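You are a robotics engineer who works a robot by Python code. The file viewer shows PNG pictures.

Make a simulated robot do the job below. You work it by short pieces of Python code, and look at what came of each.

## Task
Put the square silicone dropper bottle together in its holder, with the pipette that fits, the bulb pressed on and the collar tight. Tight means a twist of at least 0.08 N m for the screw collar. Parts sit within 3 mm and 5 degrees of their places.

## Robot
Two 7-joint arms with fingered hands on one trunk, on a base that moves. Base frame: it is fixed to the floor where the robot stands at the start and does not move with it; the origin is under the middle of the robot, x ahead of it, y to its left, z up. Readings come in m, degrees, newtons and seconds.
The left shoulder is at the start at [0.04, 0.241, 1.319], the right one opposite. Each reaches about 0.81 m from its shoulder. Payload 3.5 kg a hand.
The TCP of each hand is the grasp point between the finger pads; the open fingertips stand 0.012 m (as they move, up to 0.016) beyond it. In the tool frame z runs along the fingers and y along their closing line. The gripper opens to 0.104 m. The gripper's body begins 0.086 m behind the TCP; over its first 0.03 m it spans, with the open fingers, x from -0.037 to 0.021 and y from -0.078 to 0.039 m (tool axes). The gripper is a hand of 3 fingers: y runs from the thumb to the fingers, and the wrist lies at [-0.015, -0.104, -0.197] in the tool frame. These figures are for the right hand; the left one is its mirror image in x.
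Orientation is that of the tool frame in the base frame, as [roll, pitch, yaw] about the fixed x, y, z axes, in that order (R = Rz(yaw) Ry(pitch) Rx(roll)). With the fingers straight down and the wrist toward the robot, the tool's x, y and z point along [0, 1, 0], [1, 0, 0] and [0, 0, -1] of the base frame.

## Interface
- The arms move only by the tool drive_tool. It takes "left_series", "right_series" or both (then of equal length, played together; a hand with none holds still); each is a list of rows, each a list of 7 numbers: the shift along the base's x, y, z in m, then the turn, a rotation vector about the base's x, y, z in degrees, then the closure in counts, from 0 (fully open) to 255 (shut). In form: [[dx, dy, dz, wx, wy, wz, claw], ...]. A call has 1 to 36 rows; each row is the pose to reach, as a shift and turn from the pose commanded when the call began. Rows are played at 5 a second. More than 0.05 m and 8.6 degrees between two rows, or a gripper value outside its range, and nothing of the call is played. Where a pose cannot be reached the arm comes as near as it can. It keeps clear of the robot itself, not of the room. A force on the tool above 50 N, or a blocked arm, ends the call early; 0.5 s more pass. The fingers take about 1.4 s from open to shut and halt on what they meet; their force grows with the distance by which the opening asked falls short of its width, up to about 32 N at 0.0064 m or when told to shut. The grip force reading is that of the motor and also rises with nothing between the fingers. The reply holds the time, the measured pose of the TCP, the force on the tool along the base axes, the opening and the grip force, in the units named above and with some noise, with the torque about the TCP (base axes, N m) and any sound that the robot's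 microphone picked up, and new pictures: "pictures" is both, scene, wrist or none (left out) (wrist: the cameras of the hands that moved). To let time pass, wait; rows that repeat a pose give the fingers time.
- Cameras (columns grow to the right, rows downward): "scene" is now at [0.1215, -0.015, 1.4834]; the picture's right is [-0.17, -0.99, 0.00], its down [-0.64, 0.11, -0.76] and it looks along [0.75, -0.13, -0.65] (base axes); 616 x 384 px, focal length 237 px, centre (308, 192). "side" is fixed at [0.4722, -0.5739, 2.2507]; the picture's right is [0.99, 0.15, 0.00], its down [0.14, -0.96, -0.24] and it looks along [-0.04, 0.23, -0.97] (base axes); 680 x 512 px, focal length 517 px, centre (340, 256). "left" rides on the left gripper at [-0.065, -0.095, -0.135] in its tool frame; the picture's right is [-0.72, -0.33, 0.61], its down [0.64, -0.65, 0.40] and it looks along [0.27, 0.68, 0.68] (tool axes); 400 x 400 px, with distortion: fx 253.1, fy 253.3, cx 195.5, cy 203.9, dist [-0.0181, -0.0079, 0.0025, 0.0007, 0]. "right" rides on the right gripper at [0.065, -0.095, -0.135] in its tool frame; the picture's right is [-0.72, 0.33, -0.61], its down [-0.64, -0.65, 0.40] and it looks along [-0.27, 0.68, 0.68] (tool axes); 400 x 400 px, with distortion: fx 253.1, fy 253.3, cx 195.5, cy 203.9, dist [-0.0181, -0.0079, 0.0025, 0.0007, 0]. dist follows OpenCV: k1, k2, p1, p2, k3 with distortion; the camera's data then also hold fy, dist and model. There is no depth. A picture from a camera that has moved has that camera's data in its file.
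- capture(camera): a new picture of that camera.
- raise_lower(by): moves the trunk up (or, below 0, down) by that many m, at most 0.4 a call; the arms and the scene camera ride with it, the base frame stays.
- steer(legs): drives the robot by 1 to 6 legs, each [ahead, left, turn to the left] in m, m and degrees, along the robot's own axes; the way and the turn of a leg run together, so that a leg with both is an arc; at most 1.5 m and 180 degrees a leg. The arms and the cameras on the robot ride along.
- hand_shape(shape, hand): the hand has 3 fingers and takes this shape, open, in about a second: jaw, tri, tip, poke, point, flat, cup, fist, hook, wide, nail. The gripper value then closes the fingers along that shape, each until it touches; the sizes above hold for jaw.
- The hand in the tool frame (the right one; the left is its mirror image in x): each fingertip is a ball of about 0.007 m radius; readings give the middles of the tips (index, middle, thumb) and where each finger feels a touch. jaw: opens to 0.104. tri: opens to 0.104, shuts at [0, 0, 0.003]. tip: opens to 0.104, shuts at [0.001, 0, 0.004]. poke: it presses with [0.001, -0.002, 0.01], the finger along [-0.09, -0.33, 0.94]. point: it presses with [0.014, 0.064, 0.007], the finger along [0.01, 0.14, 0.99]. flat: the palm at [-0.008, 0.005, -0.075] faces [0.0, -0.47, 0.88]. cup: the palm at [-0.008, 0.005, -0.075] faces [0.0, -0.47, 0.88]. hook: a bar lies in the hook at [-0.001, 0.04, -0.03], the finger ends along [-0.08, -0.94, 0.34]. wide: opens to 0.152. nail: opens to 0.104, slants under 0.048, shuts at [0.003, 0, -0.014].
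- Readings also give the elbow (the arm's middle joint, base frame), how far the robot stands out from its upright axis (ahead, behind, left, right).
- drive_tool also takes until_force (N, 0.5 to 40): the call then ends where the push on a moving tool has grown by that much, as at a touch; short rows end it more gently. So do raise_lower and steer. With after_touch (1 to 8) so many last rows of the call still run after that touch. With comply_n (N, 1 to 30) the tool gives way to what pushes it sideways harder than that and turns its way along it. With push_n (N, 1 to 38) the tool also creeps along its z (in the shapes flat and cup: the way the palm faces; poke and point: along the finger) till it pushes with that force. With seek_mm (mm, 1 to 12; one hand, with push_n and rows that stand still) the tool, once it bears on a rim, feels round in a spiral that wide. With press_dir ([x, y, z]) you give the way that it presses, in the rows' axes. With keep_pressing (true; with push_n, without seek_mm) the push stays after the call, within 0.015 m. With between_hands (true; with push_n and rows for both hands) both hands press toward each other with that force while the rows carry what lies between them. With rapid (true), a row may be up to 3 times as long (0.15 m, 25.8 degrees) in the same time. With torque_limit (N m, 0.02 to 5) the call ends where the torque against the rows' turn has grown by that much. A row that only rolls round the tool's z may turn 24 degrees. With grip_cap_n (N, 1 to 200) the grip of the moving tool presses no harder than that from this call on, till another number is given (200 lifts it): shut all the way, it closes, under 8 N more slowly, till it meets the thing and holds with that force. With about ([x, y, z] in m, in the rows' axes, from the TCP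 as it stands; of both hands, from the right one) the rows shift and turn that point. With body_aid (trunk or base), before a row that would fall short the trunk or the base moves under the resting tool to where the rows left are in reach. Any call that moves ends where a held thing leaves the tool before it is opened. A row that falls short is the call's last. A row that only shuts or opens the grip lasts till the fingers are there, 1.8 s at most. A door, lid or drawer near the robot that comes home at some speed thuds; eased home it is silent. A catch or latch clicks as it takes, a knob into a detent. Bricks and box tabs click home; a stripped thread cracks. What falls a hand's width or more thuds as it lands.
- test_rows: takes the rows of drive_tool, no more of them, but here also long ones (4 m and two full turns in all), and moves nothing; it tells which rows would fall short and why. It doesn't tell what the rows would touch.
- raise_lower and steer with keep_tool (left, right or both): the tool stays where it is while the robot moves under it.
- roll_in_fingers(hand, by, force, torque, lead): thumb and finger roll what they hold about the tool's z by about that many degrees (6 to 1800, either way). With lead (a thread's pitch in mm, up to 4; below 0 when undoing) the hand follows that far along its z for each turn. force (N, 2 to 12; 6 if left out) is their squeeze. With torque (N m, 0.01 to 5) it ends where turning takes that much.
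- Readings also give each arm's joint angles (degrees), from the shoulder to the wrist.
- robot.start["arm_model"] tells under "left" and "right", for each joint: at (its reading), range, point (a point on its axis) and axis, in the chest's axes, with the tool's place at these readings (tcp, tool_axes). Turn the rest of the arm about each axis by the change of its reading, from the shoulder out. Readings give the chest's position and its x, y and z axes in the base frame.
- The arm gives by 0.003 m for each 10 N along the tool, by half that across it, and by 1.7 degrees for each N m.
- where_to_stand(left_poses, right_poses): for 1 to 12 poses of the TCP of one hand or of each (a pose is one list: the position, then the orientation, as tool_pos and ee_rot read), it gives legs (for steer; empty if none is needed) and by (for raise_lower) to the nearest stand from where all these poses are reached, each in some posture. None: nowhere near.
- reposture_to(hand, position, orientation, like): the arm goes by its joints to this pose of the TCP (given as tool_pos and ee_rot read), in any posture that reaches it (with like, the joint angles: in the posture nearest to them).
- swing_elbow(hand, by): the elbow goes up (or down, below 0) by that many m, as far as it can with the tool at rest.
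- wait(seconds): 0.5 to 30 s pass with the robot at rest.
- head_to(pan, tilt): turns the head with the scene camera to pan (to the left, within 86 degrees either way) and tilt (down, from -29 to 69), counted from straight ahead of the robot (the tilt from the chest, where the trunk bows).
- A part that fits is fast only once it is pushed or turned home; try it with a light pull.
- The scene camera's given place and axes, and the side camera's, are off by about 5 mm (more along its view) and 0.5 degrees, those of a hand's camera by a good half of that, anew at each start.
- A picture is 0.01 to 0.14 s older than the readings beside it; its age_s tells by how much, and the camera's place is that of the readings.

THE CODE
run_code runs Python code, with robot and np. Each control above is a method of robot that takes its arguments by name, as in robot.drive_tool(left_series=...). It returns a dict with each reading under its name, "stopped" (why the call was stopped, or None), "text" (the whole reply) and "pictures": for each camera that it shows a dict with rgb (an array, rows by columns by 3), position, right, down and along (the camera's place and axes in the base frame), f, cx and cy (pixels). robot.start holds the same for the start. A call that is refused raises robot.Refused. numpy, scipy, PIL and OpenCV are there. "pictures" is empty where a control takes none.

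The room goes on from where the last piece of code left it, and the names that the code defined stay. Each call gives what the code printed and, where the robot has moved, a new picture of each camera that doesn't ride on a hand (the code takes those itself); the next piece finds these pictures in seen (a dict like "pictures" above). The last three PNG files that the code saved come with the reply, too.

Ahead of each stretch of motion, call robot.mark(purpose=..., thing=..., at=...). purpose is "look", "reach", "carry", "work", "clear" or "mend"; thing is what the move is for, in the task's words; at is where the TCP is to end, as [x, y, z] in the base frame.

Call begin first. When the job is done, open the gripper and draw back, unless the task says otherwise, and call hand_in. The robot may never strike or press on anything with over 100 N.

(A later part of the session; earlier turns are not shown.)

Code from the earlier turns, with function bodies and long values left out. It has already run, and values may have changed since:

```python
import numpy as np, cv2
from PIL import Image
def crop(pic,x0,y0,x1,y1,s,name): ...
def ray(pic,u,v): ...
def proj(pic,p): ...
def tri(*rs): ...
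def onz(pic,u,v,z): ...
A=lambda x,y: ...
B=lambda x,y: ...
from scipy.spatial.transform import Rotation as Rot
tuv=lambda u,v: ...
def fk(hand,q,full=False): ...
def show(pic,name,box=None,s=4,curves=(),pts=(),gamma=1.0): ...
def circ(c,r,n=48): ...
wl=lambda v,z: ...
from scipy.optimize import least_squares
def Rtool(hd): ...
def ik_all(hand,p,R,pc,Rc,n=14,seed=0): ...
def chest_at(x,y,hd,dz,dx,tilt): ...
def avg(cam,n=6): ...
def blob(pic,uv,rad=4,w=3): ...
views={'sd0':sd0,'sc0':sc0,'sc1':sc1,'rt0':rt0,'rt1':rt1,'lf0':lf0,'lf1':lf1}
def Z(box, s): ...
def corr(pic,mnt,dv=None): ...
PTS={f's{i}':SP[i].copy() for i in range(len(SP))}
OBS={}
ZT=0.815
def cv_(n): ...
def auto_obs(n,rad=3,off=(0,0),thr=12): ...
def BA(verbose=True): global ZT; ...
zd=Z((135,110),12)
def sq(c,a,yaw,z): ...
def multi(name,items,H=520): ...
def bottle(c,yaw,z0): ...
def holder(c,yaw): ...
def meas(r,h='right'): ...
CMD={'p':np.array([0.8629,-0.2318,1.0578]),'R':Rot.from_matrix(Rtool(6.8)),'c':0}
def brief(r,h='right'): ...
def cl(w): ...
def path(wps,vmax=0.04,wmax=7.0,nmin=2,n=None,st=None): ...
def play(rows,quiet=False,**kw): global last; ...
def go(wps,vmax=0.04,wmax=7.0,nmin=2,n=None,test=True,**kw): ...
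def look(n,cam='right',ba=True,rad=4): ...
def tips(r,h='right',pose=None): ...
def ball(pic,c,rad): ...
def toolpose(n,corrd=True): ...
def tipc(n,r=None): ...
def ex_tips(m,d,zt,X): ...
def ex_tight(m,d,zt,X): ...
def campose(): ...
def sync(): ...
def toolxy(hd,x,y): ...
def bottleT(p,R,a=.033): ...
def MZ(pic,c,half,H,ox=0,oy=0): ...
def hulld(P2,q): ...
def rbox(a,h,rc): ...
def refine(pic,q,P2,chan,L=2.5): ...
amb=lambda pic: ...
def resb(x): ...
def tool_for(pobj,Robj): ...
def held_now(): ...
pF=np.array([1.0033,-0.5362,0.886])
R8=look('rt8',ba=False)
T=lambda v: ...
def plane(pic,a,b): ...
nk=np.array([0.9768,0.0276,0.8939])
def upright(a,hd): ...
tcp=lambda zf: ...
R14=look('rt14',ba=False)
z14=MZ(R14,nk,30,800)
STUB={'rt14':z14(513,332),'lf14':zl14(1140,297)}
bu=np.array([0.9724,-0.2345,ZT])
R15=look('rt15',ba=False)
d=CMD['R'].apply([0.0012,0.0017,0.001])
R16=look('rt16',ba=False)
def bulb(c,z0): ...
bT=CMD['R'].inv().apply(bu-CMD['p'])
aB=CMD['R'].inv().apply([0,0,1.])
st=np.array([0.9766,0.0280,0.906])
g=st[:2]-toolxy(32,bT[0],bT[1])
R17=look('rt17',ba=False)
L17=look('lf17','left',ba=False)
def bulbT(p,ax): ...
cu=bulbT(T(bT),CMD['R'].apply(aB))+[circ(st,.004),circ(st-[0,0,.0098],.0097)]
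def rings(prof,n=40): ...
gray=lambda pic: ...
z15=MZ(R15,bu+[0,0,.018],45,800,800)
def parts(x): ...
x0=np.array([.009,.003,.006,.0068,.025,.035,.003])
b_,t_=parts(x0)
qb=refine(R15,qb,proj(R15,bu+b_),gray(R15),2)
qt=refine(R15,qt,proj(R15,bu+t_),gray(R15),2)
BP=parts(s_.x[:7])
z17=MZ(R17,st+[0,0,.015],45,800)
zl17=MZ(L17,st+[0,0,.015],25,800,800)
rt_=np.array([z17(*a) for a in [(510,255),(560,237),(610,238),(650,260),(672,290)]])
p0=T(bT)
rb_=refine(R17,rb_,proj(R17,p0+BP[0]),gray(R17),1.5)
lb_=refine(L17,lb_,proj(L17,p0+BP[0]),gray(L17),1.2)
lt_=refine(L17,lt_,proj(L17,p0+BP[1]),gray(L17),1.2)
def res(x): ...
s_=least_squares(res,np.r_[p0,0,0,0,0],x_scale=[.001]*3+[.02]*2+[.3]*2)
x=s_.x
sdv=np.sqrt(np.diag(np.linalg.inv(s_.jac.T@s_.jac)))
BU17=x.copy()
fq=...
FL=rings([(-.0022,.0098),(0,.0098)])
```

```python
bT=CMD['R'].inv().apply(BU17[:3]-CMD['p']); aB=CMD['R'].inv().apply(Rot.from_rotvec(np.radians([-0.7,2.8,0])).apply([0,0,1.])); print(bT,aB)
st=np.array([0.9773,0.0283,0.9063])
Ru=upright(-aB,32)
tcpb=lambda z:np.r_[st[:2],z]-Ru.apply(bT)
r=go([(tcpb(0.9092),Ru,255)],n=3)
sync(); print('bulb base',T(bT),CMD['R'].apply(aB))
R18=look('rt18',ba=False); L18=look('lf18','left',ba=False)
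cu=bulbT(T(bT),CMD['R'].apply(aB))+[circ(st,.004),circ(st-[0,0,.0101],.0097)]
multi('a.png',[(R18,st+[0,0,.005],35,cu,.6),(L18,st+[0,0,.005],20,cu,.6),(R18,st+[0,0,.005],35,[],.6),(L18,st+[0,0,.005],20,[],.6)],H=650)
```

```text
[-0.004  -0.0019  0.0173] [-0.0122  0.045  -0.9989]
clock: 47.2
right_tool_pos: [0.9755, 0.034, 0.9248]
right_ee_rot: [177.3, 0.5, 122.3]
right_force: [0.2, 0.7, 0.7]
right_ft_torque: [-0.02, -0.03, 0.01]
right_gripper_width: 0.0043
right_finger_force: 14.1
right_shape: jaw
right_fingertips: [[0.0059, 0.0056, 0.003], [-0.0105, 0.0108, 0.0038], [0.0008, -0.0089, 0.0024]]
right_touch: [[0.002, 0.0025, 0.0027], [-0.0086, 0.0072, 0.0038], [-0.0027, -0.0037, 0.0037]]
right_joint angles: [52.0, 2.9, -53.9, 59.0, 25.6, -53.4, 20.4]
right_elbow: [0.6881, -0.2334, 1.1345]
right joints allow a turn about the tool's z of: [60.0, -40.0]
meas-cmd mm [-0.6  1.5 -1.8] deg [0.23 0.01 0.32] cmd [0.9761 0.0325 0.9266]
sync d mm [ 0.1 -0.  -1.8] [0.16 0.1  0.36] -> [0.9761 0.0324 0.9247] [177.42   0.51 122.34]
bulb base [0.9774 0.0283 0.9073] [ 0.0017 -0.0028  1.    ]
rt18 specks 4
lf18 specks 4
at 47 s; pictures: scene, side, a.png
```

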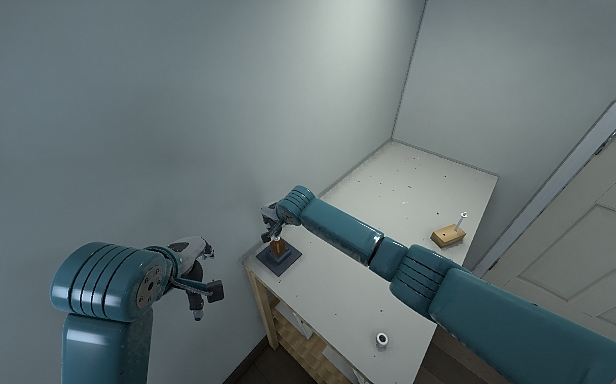

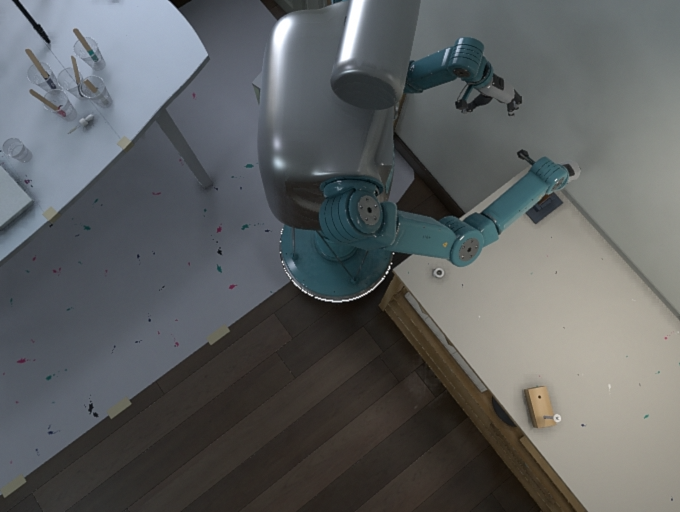

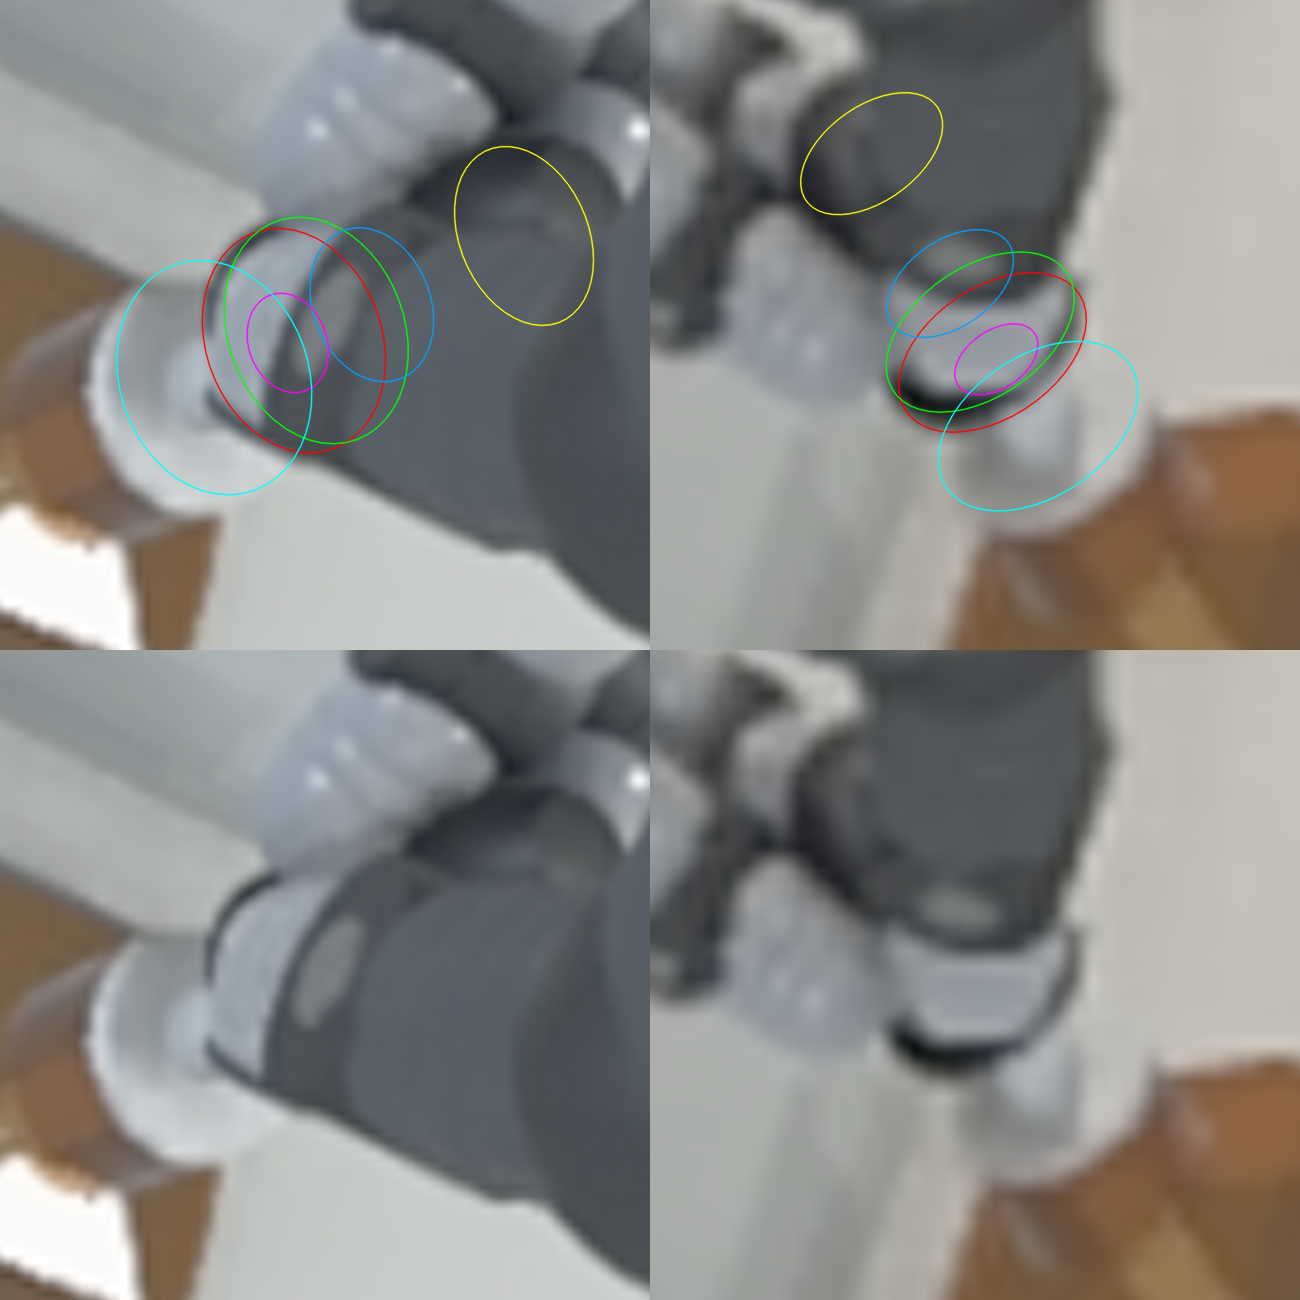

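```python
z18=MZ(R18,st+[0,0,.005],35,650,0,650); zl18=MZ(L18,st+[0,0,.005],20,650,650,650)
f0=st-[0,0,.0101]
qf=refine(R18,np.array([z18(*a) for a in [(88,1030),(100,980),(125,945),(100,1100),(140,1148),(190,1165),(215,1163)]]),proj(R18,f0+FL),R18['f32'][...,2],1.5)
qfl=refine(L18,np.array([zl18(*a) for a in [(1152,1065),(1135,1115),(1100,1155),(1050,1183),(1000,1186)]]),proj(L18,f0+FL),L18['f32'][...,2],1.2)
qb2=refine(R18,np.array([z18(*a) for a in [(207,965),(213,930),(235,895),(265,876)]]),proj(R18,T(bT)+BP[0]),gray(R18),1.2)
qbl=refine(L18,np.array([zl18(*a) for a in [(888,1030),(903,1060),(935,1078),(975,1072),(1015,1052)]]),proj(L18,T(bT)+BP[0]),gray(L18),1.2)
def fit2(model,c0,qa,qb_,A_,B_,sz=1):
    s2=least_squares(lambda y:np.r_[hulld(proj(A_,y+model),qa)[0]/.25,hulld(proj(B_,y+model),qb_)[0]/.3,(y[2]-c0[2])/sz],c0,x_scale=.001); return s2.x,np.round(s2.fun,1)
print('flange',fit2(FL,f0,qf,qfl,R18,L18)); print('bulb',fit2(BP[0],T(bT),qb2,qbl,R18,L18))
print('flange z fixed',fit2(FL,f0,qf,qfl,R18,L18,.0005)); print('bulb z fixed',fit2(BP[0],T(bT),qb2,qbl,R18,L18,.0005))
for nm,pic,qa,qb_ in [('R',R18,qf,qb2),('L',L18,qfl,qbl)]:
    a_=least_squares(lambda y:hulld(proj(pic,np.r_[y,f0[2]]+FL),qa)[0],f0[:2],x_scale=.001).x
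    b_=least_squares(lambda y:hulld(proj(pic,np.r_[y,T(bT)[2]]+BP[0]),qb_)[0],f0[:2],x_scale=.001).x
    print(nm,a_,b_,(a_-b_)*1000)
for n in ['rt14','rt17','rt18']:
    p=cv_(n); print(n,[(k[1],np.round(OBS[k][0]-proj(p,PTS[k[1]]),1).tolist()) for k in OBS if k[0]==n])
# FK from the joint readings
for n in ['rt6','rt11','rt12','rt13','rt14','rt15','rt16','rt17','rt18']:
    rr=views[n]['read']; p,R=fk('right',rr['right_joint angles']); Rc=np.array(rr['chest axes']).T
    pf=np.array(rr['chest position'])+Rc@p; pc_=toolpose(n,False)[0]
    print(n,'fk-cam',np.round((pf-pc_)*1000,1),'read-cam',np.round((np.array(rr['right_tool_pos'])-pc_)*1000,1),rr['chest position'])
```

```text
flange (array([0.9762, 0.0278, 0.8958]), array([-0.2, -0.9,  0.2,  0.5,  0.4,  0.3,  0.2, -2.6, -0.5, -0.1,  0.7,
        0.7, -0. ]))
bulb (array([0.9767, 0.0285, 0.9088]), array([ 0.3, -0.1, -0.5,  0.1,  0.2,  0.3,  0.3, -0.4, -0.1,  0. ]))
flange z fixed (array([0.976 , 0.0278, 0.8961]), array([-0.2, -1. ,  0.1,  0.5,  0.3,  0.3,  0.1, -2.6, -0.3,  0.1,  0.8,
        0.8, -0.2]))
bulb z fixed (array([0.9778, 0.0285, 0.9075]), array([ 0.6,  0.1, -0.4,  0.2,  0.1, -0. , -0.2, -0.9, -0.6,  0.4]))
R [0.9759 0.0278] [0.9778 0.0285] [-1.8632 -0.6955]
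L [0.9761 0.0288] [0.9784 0.0284] [-2.3431  0.3492]
rt14 [('s0', [-0.6, -0.7]), ('s3', [-0.3, -0.8]), ('s13', [-0.3, -0.3]), ('s20', [0.1, 0.5])]
rt17 [('s0', [0.7, -0.9]), ('s3', [0.5, -0.9]), ('s7', [0.3, -1.0]), ('s13', [0.4, -0.6]), ('s20', [0.2, 0.2])]
rt18 [('s3', [-0.8, -0.0]), ('s7', [-0.9, -0.0]), ('s13', [-0.9, -0.2]), ('s20', [-0.6, 0.6])]
rt6 fk-cam [-1.4  2.  -0.2] read-cam [-0.8  1.8 -0.9] [0.4037, -0.0344, 1.3204]
rt11 fk-cam [-0.7  0.8 -1. ] read-cam [-0.4  0.6 -1.2] [0.4036, -0.0347, 1.3204]
rt12 fk-cam [-0.6  1.4 -0.7] read-cam [-0.2  1.2 -1.7] [0.4036, -0.0345, 1.3206]
rt13 fk-cam [ 0.2  0.8 -0.3] read-cam [-0.8  1.   0.8] [0.4034, -0.0346, 1.3206]
rt14 fk-cam [-1.3  1.3 -0.7] read-cam [-1.9  0.5 -0.6] [0.4036, -0.0345, 1.3206]
rt15 fk-cam [-0.   1.8 -0.9] read-cam [ 0.7  1.4 -0. ] [0.4035, -0.0345, 1.3205]
rt16 fk-cam [-0.7  0.6  0. ] read-cam [-0.7 -0.7 -0.8] [0.4036, -0.0345, 1.3205]
rt17 fk-cam [-1.4  0.3 -1.1] read-cam [-2.3  0.5 -1.1] [0.4037, -0.0358, 1.3215]
rt18 fk-cam [-0.8  0.3  0.6] read-cam [-0.6  1.6  0.1] [0.4036, -0.0357, 1.3215]
at 47 s; pictures: none, as the robot has not moved
```

```python
robot.mark(purpose='work',thing='bulb',at=[0.9755,0.032,0.9135])
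d=np.array([-0.0006,-0.0005,0]); zb0=CMD['p'][2]+0.0013
rows=[[*(d+[0,0,-0.002*(i+1)]),0,0,0,255] for i in range(8)]
r=play(rows,until_force=4)
sync(); print('bulb base',T(bT))
R19=look('rt19',ba=False); L19=look('lf19','left',ba=False)
cu=bulbT(T(bT),CMD['R'].apply(aB))+[circ(st,.004),circ(st-[0,0,.0101],.0097)]
multi('a.png',[(R19,st+[0,0,.0],35,cu,.6),(L19,st+[0,0,.0],20,cu,.6),(R19,st+[0,0,.0],35,[],.6),(L19,st+[0,0,.0],20,[],.6)],H=650)
```

```text
clock: 48.3
right_tool_pos: [0.9744, 0.0338, 0.9256]
right_ee_rot: [177.4, 0.6, 122.2]
right_force: [-0.5, 0.2, 0.9]
right_ft_torque: [-0.02, 0.01, 0.01]
right_gripper_width: 0.0056
right_finger_force: 14.0
right_shape: jaw
right_fingertips: [[0.0059, 0.0048, 0.0016], [-0.0117, 0.011, 0.0038], [0.0014, -0.0081, 0.0024]]
right_touch: [[0.0006, 0.0047, 0.0021], [-0.01, 0.0073, 0.0036], [-0.0017, -0.0036, 0.003]]
right_joint angles: [51.9, 3.0, -53.9, 59.3, 25.5, -53.6, 20.4]
right_elbow: [0.6881, -0.2334, 1.1345]
right joints allow a turn about the tool's z of: [60.0, -40.0]
stopped in row 3 (right hand): the force on the tool changed by as much as was asked; the commanded pose now lies on the row's line, as far along as the tool got
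STOPPED: stopped in row 3 (right hand): the force on the tool changed by as much as was asked; the commanded pose now lies on the row's line, as far along as the tool got
meas-cmd mm [0. 0. 0.] deg [-0.07 -0.06 -0.14] cmd [0.9744 0.0338 0.9256]
sync d mm [-0.4 -1.2 -0.1] [ 0.03  0.08 -0.14] -> [0.974  0.0326 0.9255] [177.46   0.45 122.2 ]
bulb base [0.9753 0.0285 0.9082]
rt19 specks 5
lf19 specks 4
at 48 s; pictures: scene, side, a.png
```

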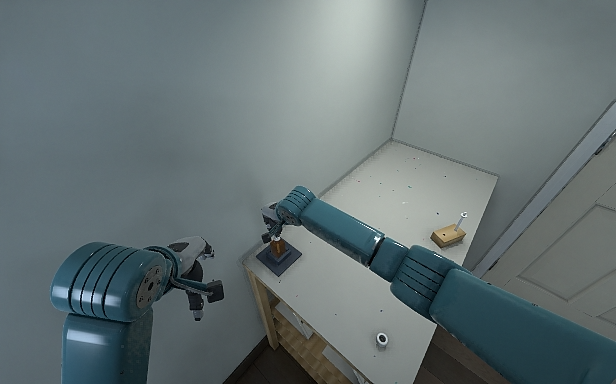

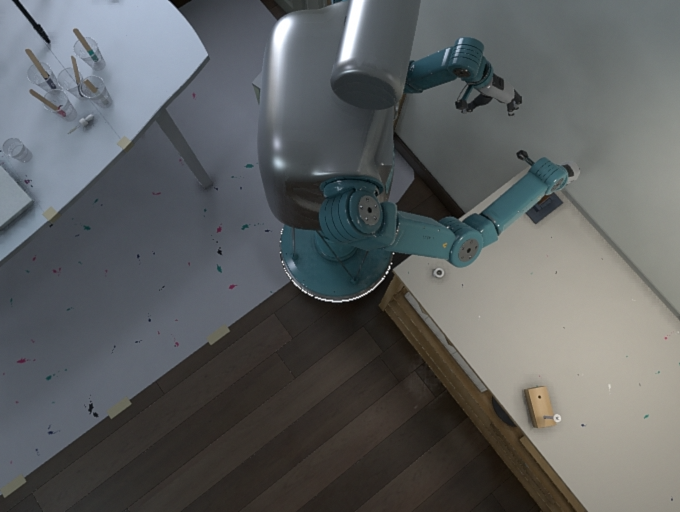

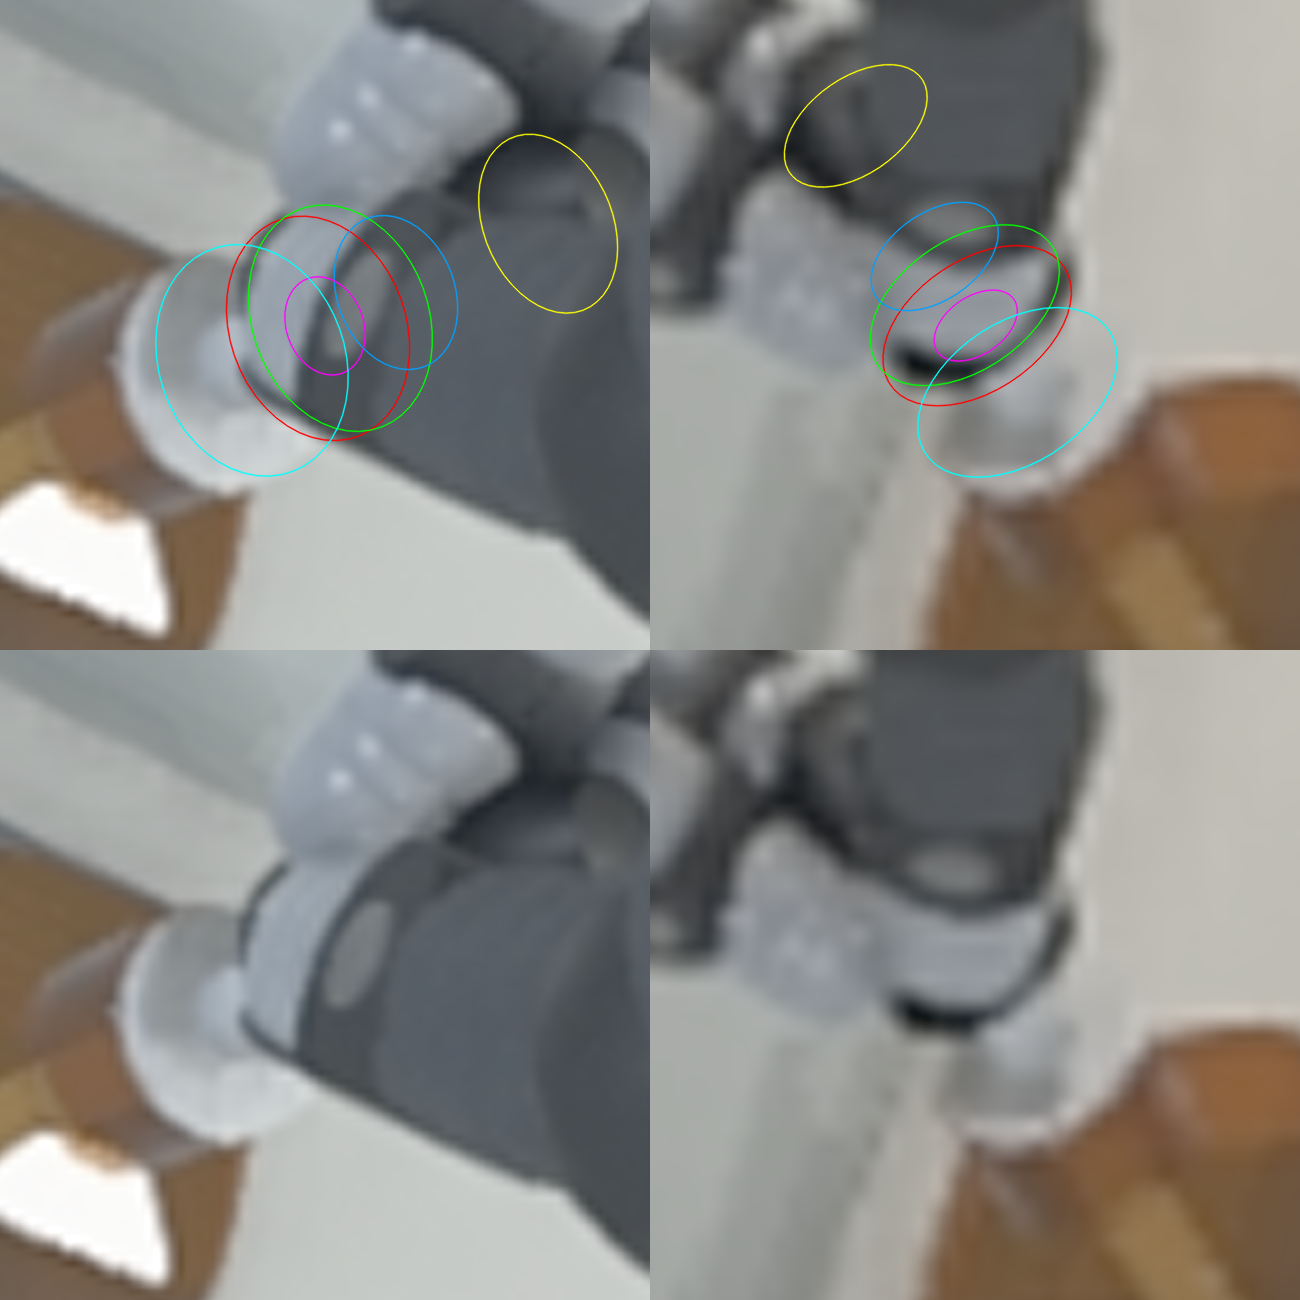

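```python
def raw(name,pics,uv,half,H=520,gamma=.6,grid=True):
    ims=[]
    for pic in pics:
        s=H/(2*half); M=np.array([[s,0,-(uv[0]-half)*s],[0,s,-(uv[1]-half)*s]])
        im=cv2.warpAffine(pic['f32'].astype(np.float32),M,(H,H),flags=cv2.INTER_CUBIC)
        im=(np.clip(im/255,0,1)**gamma*255).astype(np.uint8).copy()
        if grid:
            for a in range(0,H,H//8):
                for b in range(0,H,H//8): cv2.circle(im,(a,b),1,(255,0,0),-1)
        ims.append(im)
    Image.fromarray(np.hstack(ims)).save(name)
raw('a.png',[L17,L18,L19],proj(L18,st+[0,0,.002]),20,H=560)
raw('b.png',[R17,R18,R19],np.array([183,260.]),40,H=560)
S19=look('sd19','side',ba=False); C19=look('sc19','scene',ba=False)
multi('c.png',[(C19,st,20,[],.6),(S19,st,20,[],.6)],H=600)
```

```text
sd19 specks 19
sc19 specks 12
at 48 s; pictures: a.png, b.png, c.png
```

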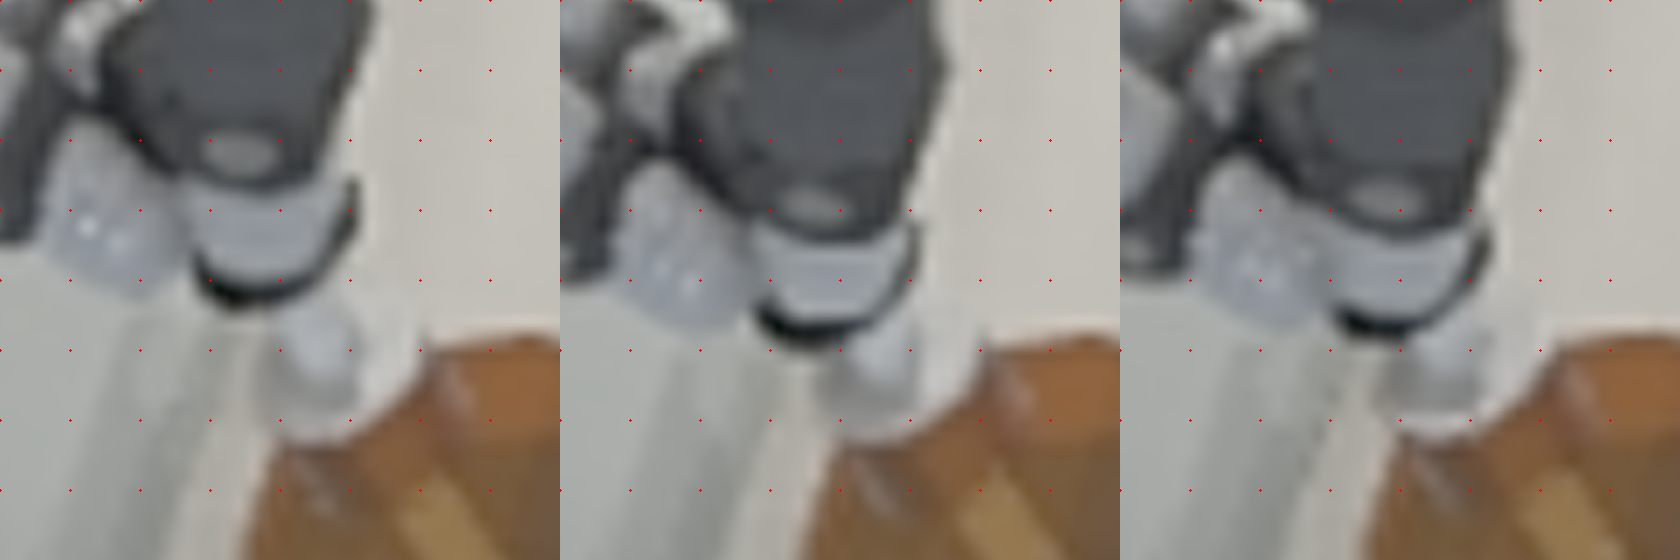

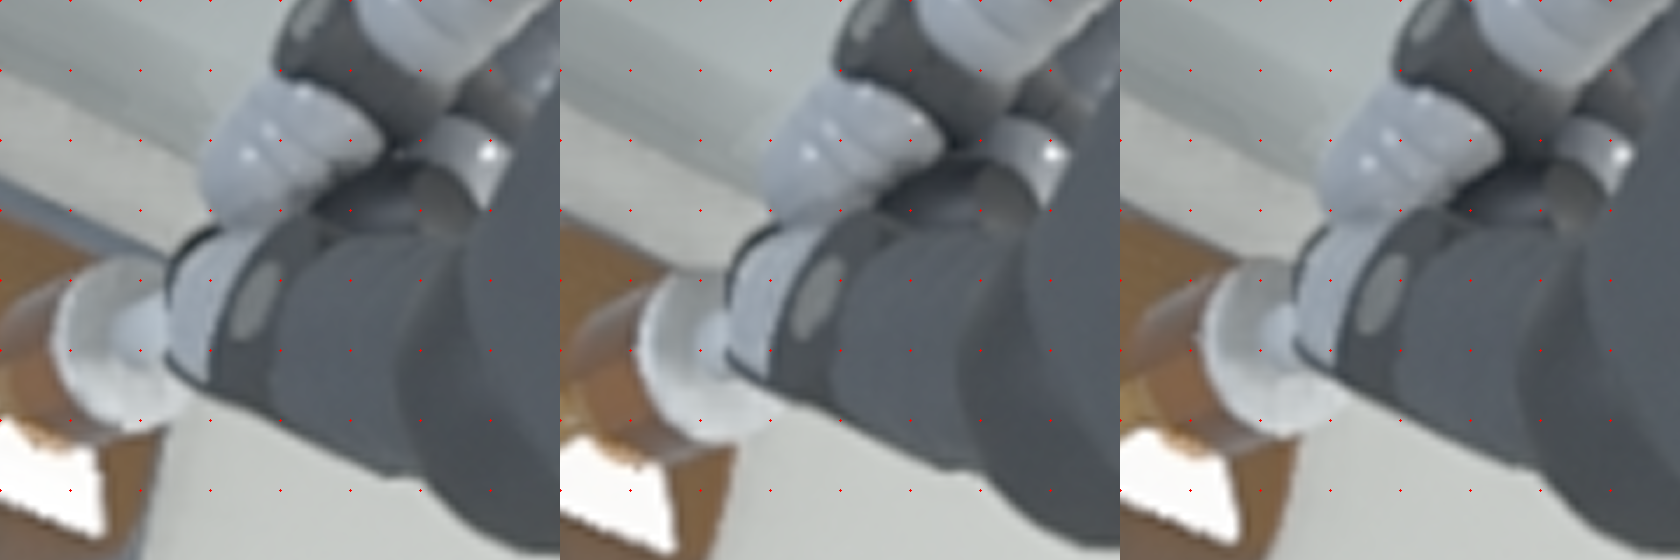

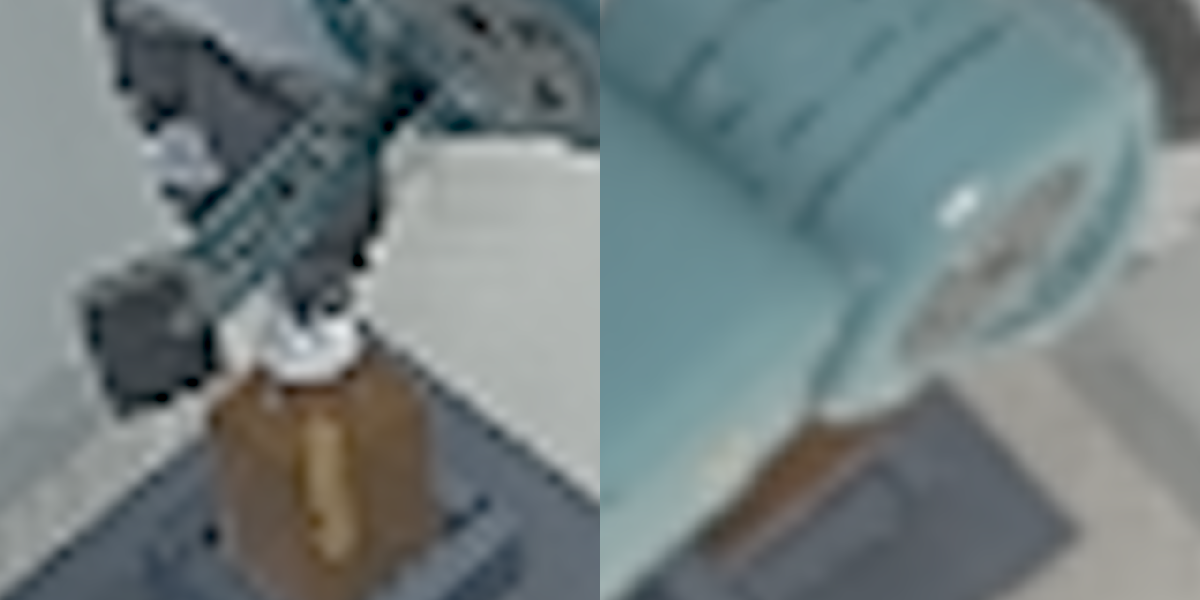

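```python
z19=MZ(R19,st,35,650,0,650); zl19=MZ(L19,st,20,650,650,650)
qf9=refine(R19,np.array([z19(*a) for a in [(120,1010),(130,960),(160,918),(135,1075),(175,1122),(225,1140),(250,1139)]]),proj(R19,f0+FL),R19['f32'][...,2],1.5)
qfl9=refine(L19,np.array([zl19(*a) for a in [(1140,1050),(1115,1092),(1080,1125),(1030,1148),(985,1146)]]),proj(L19,f0+FL),L19['f32'][...,2],1.2)
qb9=refine(R19,np.array([z19(*a) for a in [(239,945),(245,915),(262,885),(280,868)]]),proj(R19,T(bT)+BP[0]),gray(R19),1.2)
qbl9=refine(L19,np.array([zl19(*a) for a in [(888,995),(905,1025),(935,1038),(970,1036),(1000,1020)]]),proj(L19,T(bT)+BP[0]),gray(L19),1.2)
print('flange',fit2(FL,f0,qf9,qfl9,R19,L19)); print('bulb',fit2(BP[0],T(bT),qb9,qbl9,R19,L19))
for h in (.0100,.0115,.013):
  for nm,pic,qa,qb_ in [('R',R19,qf9,qb9),('L',L19,qfl9,qbl9)]:
    a_=least_squares(lambda y:hulld(proj(pic,np.r_[y,f0[2]]+FL),qa)[0],f0[:2],x_scale=.001).x
    b_=least_squares(lambda y:hulld(proj(pic,np.r_[y,f0[2]+h]+BP[0]),qb_)[0],f0[:2],x_scale=.001).x
    print(h,nm,a_,b_,np.round((a_-b_)*1000,1))
# stub height, from the close views of it
z8=MZ(R8,pF,45,800,800)
for nm,pic,c in [('R8',cv_('rt8'),pF),('R14',cv_('rt14'),nk)]:
    pass
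fl14=np.array([.977,.0288,.8962]); o,d=ray(R14,*STUB['rt14']); 
tt=np.linspace(0.1,0.3,4001); PP=o+np.outer(tt,d); i=np.argmin(np.linalg.norm(PP[:,:2]-fl14[:2],axis=1)); print('stub top over flange centre',PP[i])
cu=[circ(fl14,.0098),circ(fl14-[0,0,.0022],.0098),circ(fl14,.0039),circ(fl14+[0,0,.0095],.0039),circ(fl14+[0,0,.011],.003)]
multi('a.png',[(R14,nk+[0,0,.005],18,cu,1.3),(R14,nk+[0,0,.005],18,[],1.3)],H=700)
```

```text
flange (array([0.9745, 0.0285, 0.8973]), array([ 0.2, -0.4,  0. ,  0.4, -0.1,  0.3, -1.6,  1.6,  0.4,  0.3, -0.5,
       -2. ,  0. ]))
bulb (array([0.9713, 0.0285, 0.9145]), array([-0.9, -0.1,  0.2,  1.5, -2.5, -0.8,  0.2,  0.6,  1.1,  0. ]))
0.01 R [0.9753 0.0285] [0.9783 0.0289] [-3.  -0.4]
0.01 L [0.9756 0.0272] [0.9791 0.0268] [-3.6  0.4]
0.0115 R [0.9753 0.0285] [0.9771 0.0289] [-1.8 -0.4]
0.0115 L [0.9756 0.0272] [0.9775 0.027 ] [-2.   0.2]
0.013 R [0.9753 0.0285] [0.9759 0.0288] [-0.6 -0.4]
0.013 L [0.9756 0.0272] [0.9759 0.0272] [-0.4  0.1]
stub top over flange centre [0.977  0.0283 0.9074]
at 48 s; pictures: a.png
```

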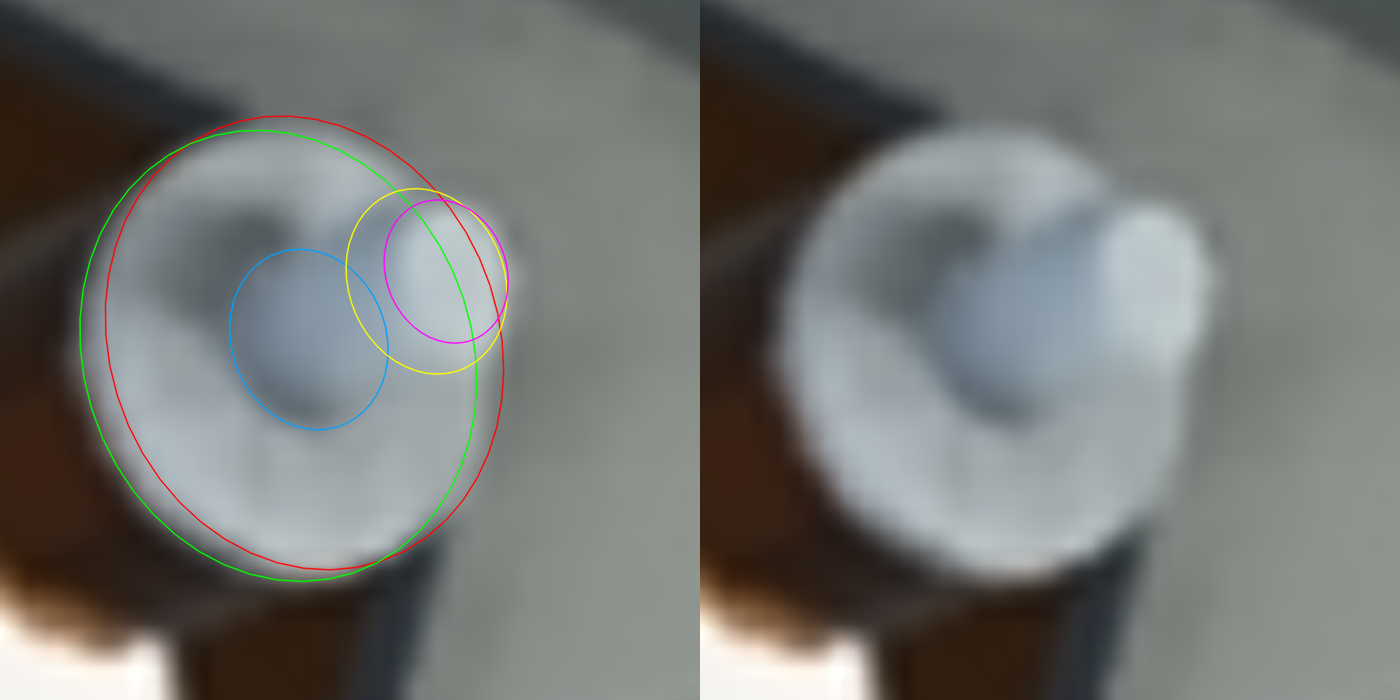

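```python
r=play([[-0.0011,0,0,0,0,0,255]],quiet=True)
r=play([[0,0,0,0,0,0,255]]*4,push_n=14,seek_mm=3,press_dir=[0,0,-1])
sync(); print('bulb base',T(bT))
R20=look('rt20',ba=False); L20=look('lf20','left',ba=False)
raw('a.png',[L19,L20],proj(L18,st+[0,0,.002]),20,H=700)
raw('b.png',[R19,R20],np.array([183,260.]),40,H=700)
```

```text
meas-cmd mm [ 0.9 -0.6 -0.8] deg [-0.1  -0.13 -0.  ] cmd [0.9729 0.0326 0.9255]
clock: 55.4
right_tool_pos: [0.9736, 0.0354, 0.9086]
right_ee_rot: [176.2, 1.6, 122.3]
right_force: [-0.6, -0.1, 3.9]
right_mean force: [-0.12, -0.1, 4.96]
right_ft_torque: [-0.06, -0.08, -0.01]
right_gripper_width: 0.0051
right_finger_force: 14.3
right_shape: jaw
right_fingertips: [[0.0057, 0.0012, 0.0023], [-0.0113, 0.0124, 0.0041], [0.0007, -0.0063, 0.0023]]
right_touch: [[0.0011, 0.0006, 0.0017], [-0.0091, 0.0088, 0.004], [-0.0011, -0.0034, 0.0024]]
right_joint angles: [50.4, 1.9, -54.1, 57.2, 22.4, -50.4, 21.0]
right_elbow: [0.6806, -0.2291, 1.1264]
right joints allow a turn about the tool's z of: [60.0, -40.0]
the right tool went since the first touch: [-0.0001, 0.0017, -0.0152]
heard: snap
stopped in row 4 (right hand): it sank and bears again, or is held from two sides; the commanded pose is now the measured one
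STOPPED: stopped in row 4 (right hand): it sank and bears again, or is held from two sides; the commanded pose is now the measured one
meas-cmd mm [0. 0. 0.] deg [-0.3  -1.68  0.12] cmd [0.9736 0.0354 0.9086]
sync d mm [-0.  -1.5  0.6] [-0.3  -1.67  0.05] -> [0.9736 0.0339 0.9092] [176.21   1.58 122.24]
bulb base [0.9753 0.0297 0.8919]
rt20 specks 5
lf20 specks 2
at 55 s; pictures: scene, side, a.png, b.png
```

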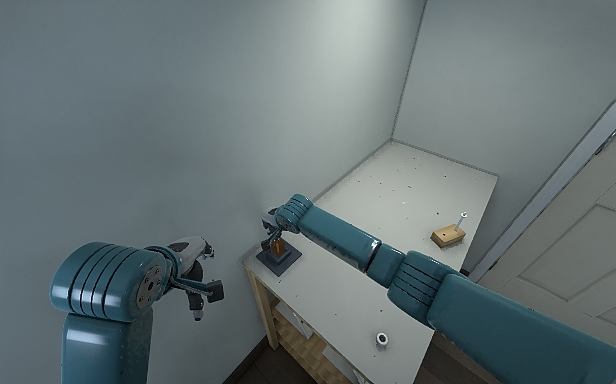

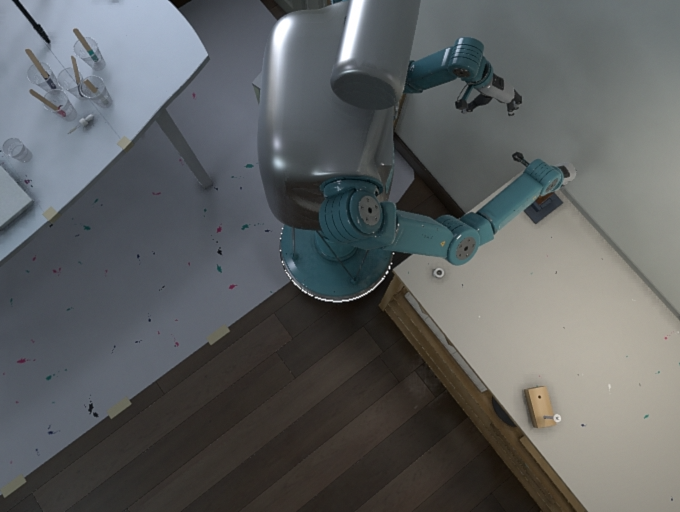

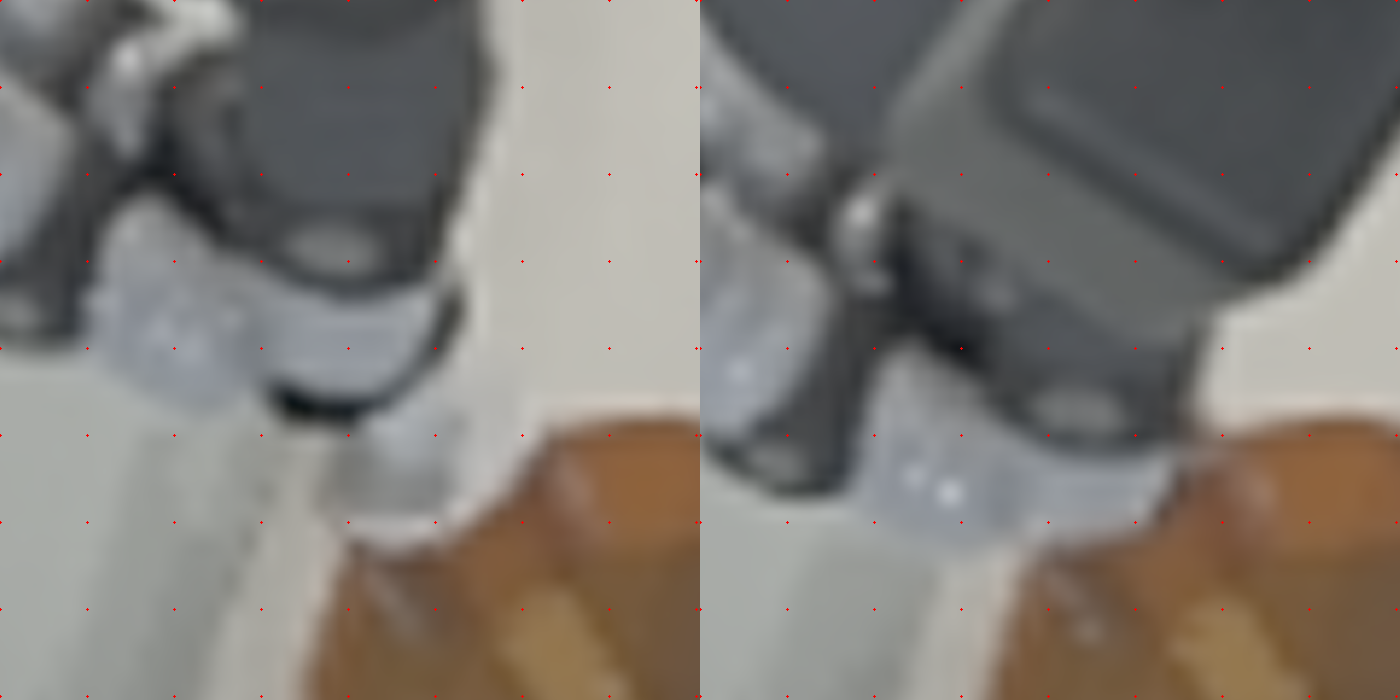

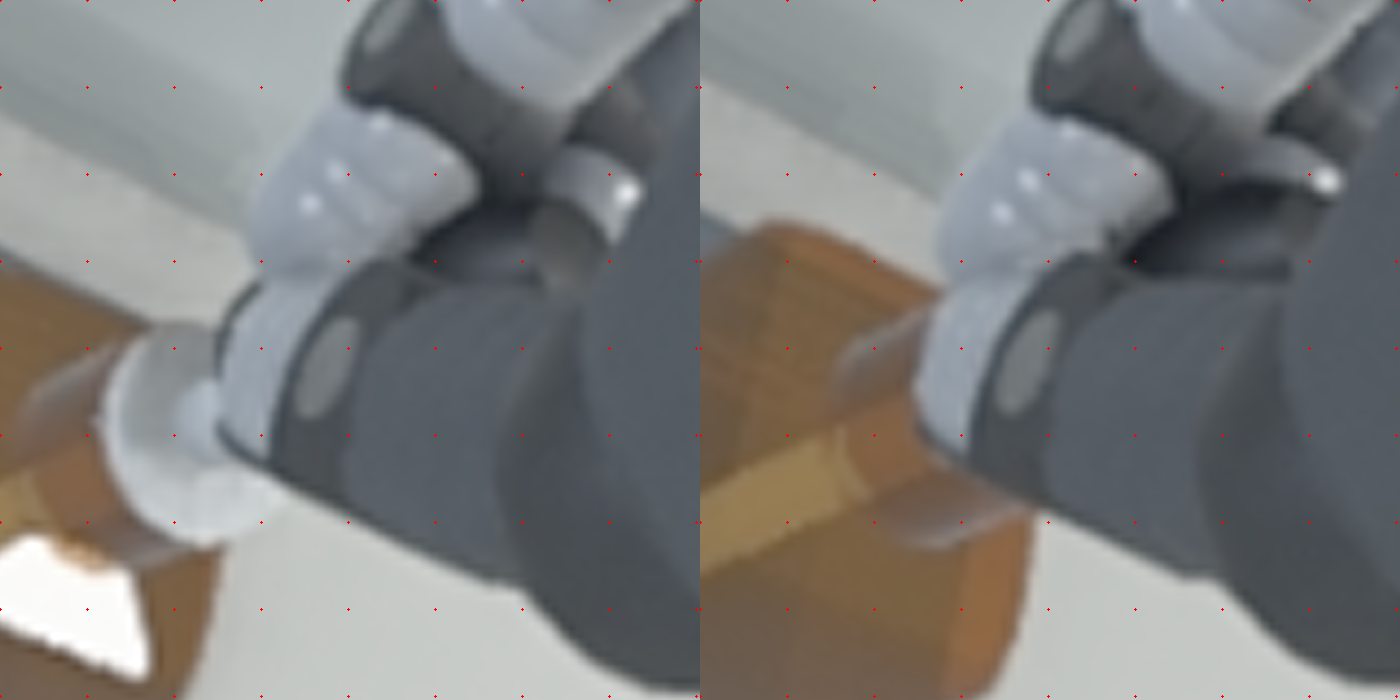

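```python
p0=CMD['p'].copy()
robot.mark(purpose='clear',thing='bulb',at=[p0[0]-0.004,p0[1]-0.012,0.962])
CMD['c']=cl(0.04)
rows=path([([p0[0]+.001,p0[1]-.002,0.94],Rot.from_matrix(Rtool(32)),cl(0.042)),([p0[0]-0.004,p0[1]-0.012,0.962],30,cl(0.046))],vmax=0.02)
rows=np.vstack([[0,0,0,0,0,0,cl(0.04)],rows])
r=play(rows)
sync()
R21=look('rt21',ba=False); L21=look('lf21','left',ba=False)
ax0=np.array([.9762,.028,.8962])
cu=bulbT(ax0,[0,0,1])+[circ(ax0,.0098),circ(ax0-[0,0,.0022],.0098)]
multi('a.png',[(R21,ax0+[0,0,.008],35,cu,.6),(L21,ax0+[0,0,.008],22,cu,.6),(R21,ax0+[0,0,.008],35,[],.6),(L21,ax0+[0,0,.008],22,[],.6)],H=650)
co=tri(ray(cv_('rt0'),*zd(274,858)),ray(cv_('sd0'),*B(237,490)),ray(cv_('sc1'),*Z((0,0),2)(765,677)))[0]; print(co)
def collar(c,z0,h=.017,ro=.0135,ri=.0075): return [circ([*c[:2],z0],ro),circ([*c[:2],z0+h],ro),circ([*c[:2],z0+h],ri)]
multi('b.png',[(cv_(n),[*co[:2],.81],h,collar(co,ZT),1.) for n,h in [('rt0',14),('lf0',14),('sc1',11),('sc19',11),('sd0',10),('sc0',9)]])
```

```text
clock: 58.1
right_tool_pos: [0.9702, 0.024, 0.9613]
right_ee_rot: [-179.9, -0.3, 119.9]
right_force: [-0.5, 0.1, -0.9]
right_ft_torque: [0.04, -0.02, -0.01]
right_gripper_width: 0.044
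right_finger_force: 0.0
right_shape: jaw
right_fingertips: [[0.0056, 0.0306, 0.0041], [-0.0113, 0.0313, 0.0042], [0.0, -0.0312, 0.0033]]
right_joint angles: [53.3, 4.5, -51.4, 66.0, 26.3, -63.5, 22.5]
right_elbow: [0.6957, -0.2454, 1.1389]
right joints allow a turn about the tool's z of: [70.0, -50.0]
meas-cmd mm [ 0.6  2.1 -0.7] deg [ 0.21  0.24 -0.1 ] cmd [0.9696 0.0219 0.962 ]
sync d mm [0.4 1.3 0.2] [ 0.24  0.15 -0.16] -> [0.97   0.0232 0.9622] [-179.99   -0.29  119.84]
rt21 specks 4
lf21 specks 4
[ 0.7098 -0.2374  0.8187]
at 58 s; pictures: scene, side, a.png, b.png
```

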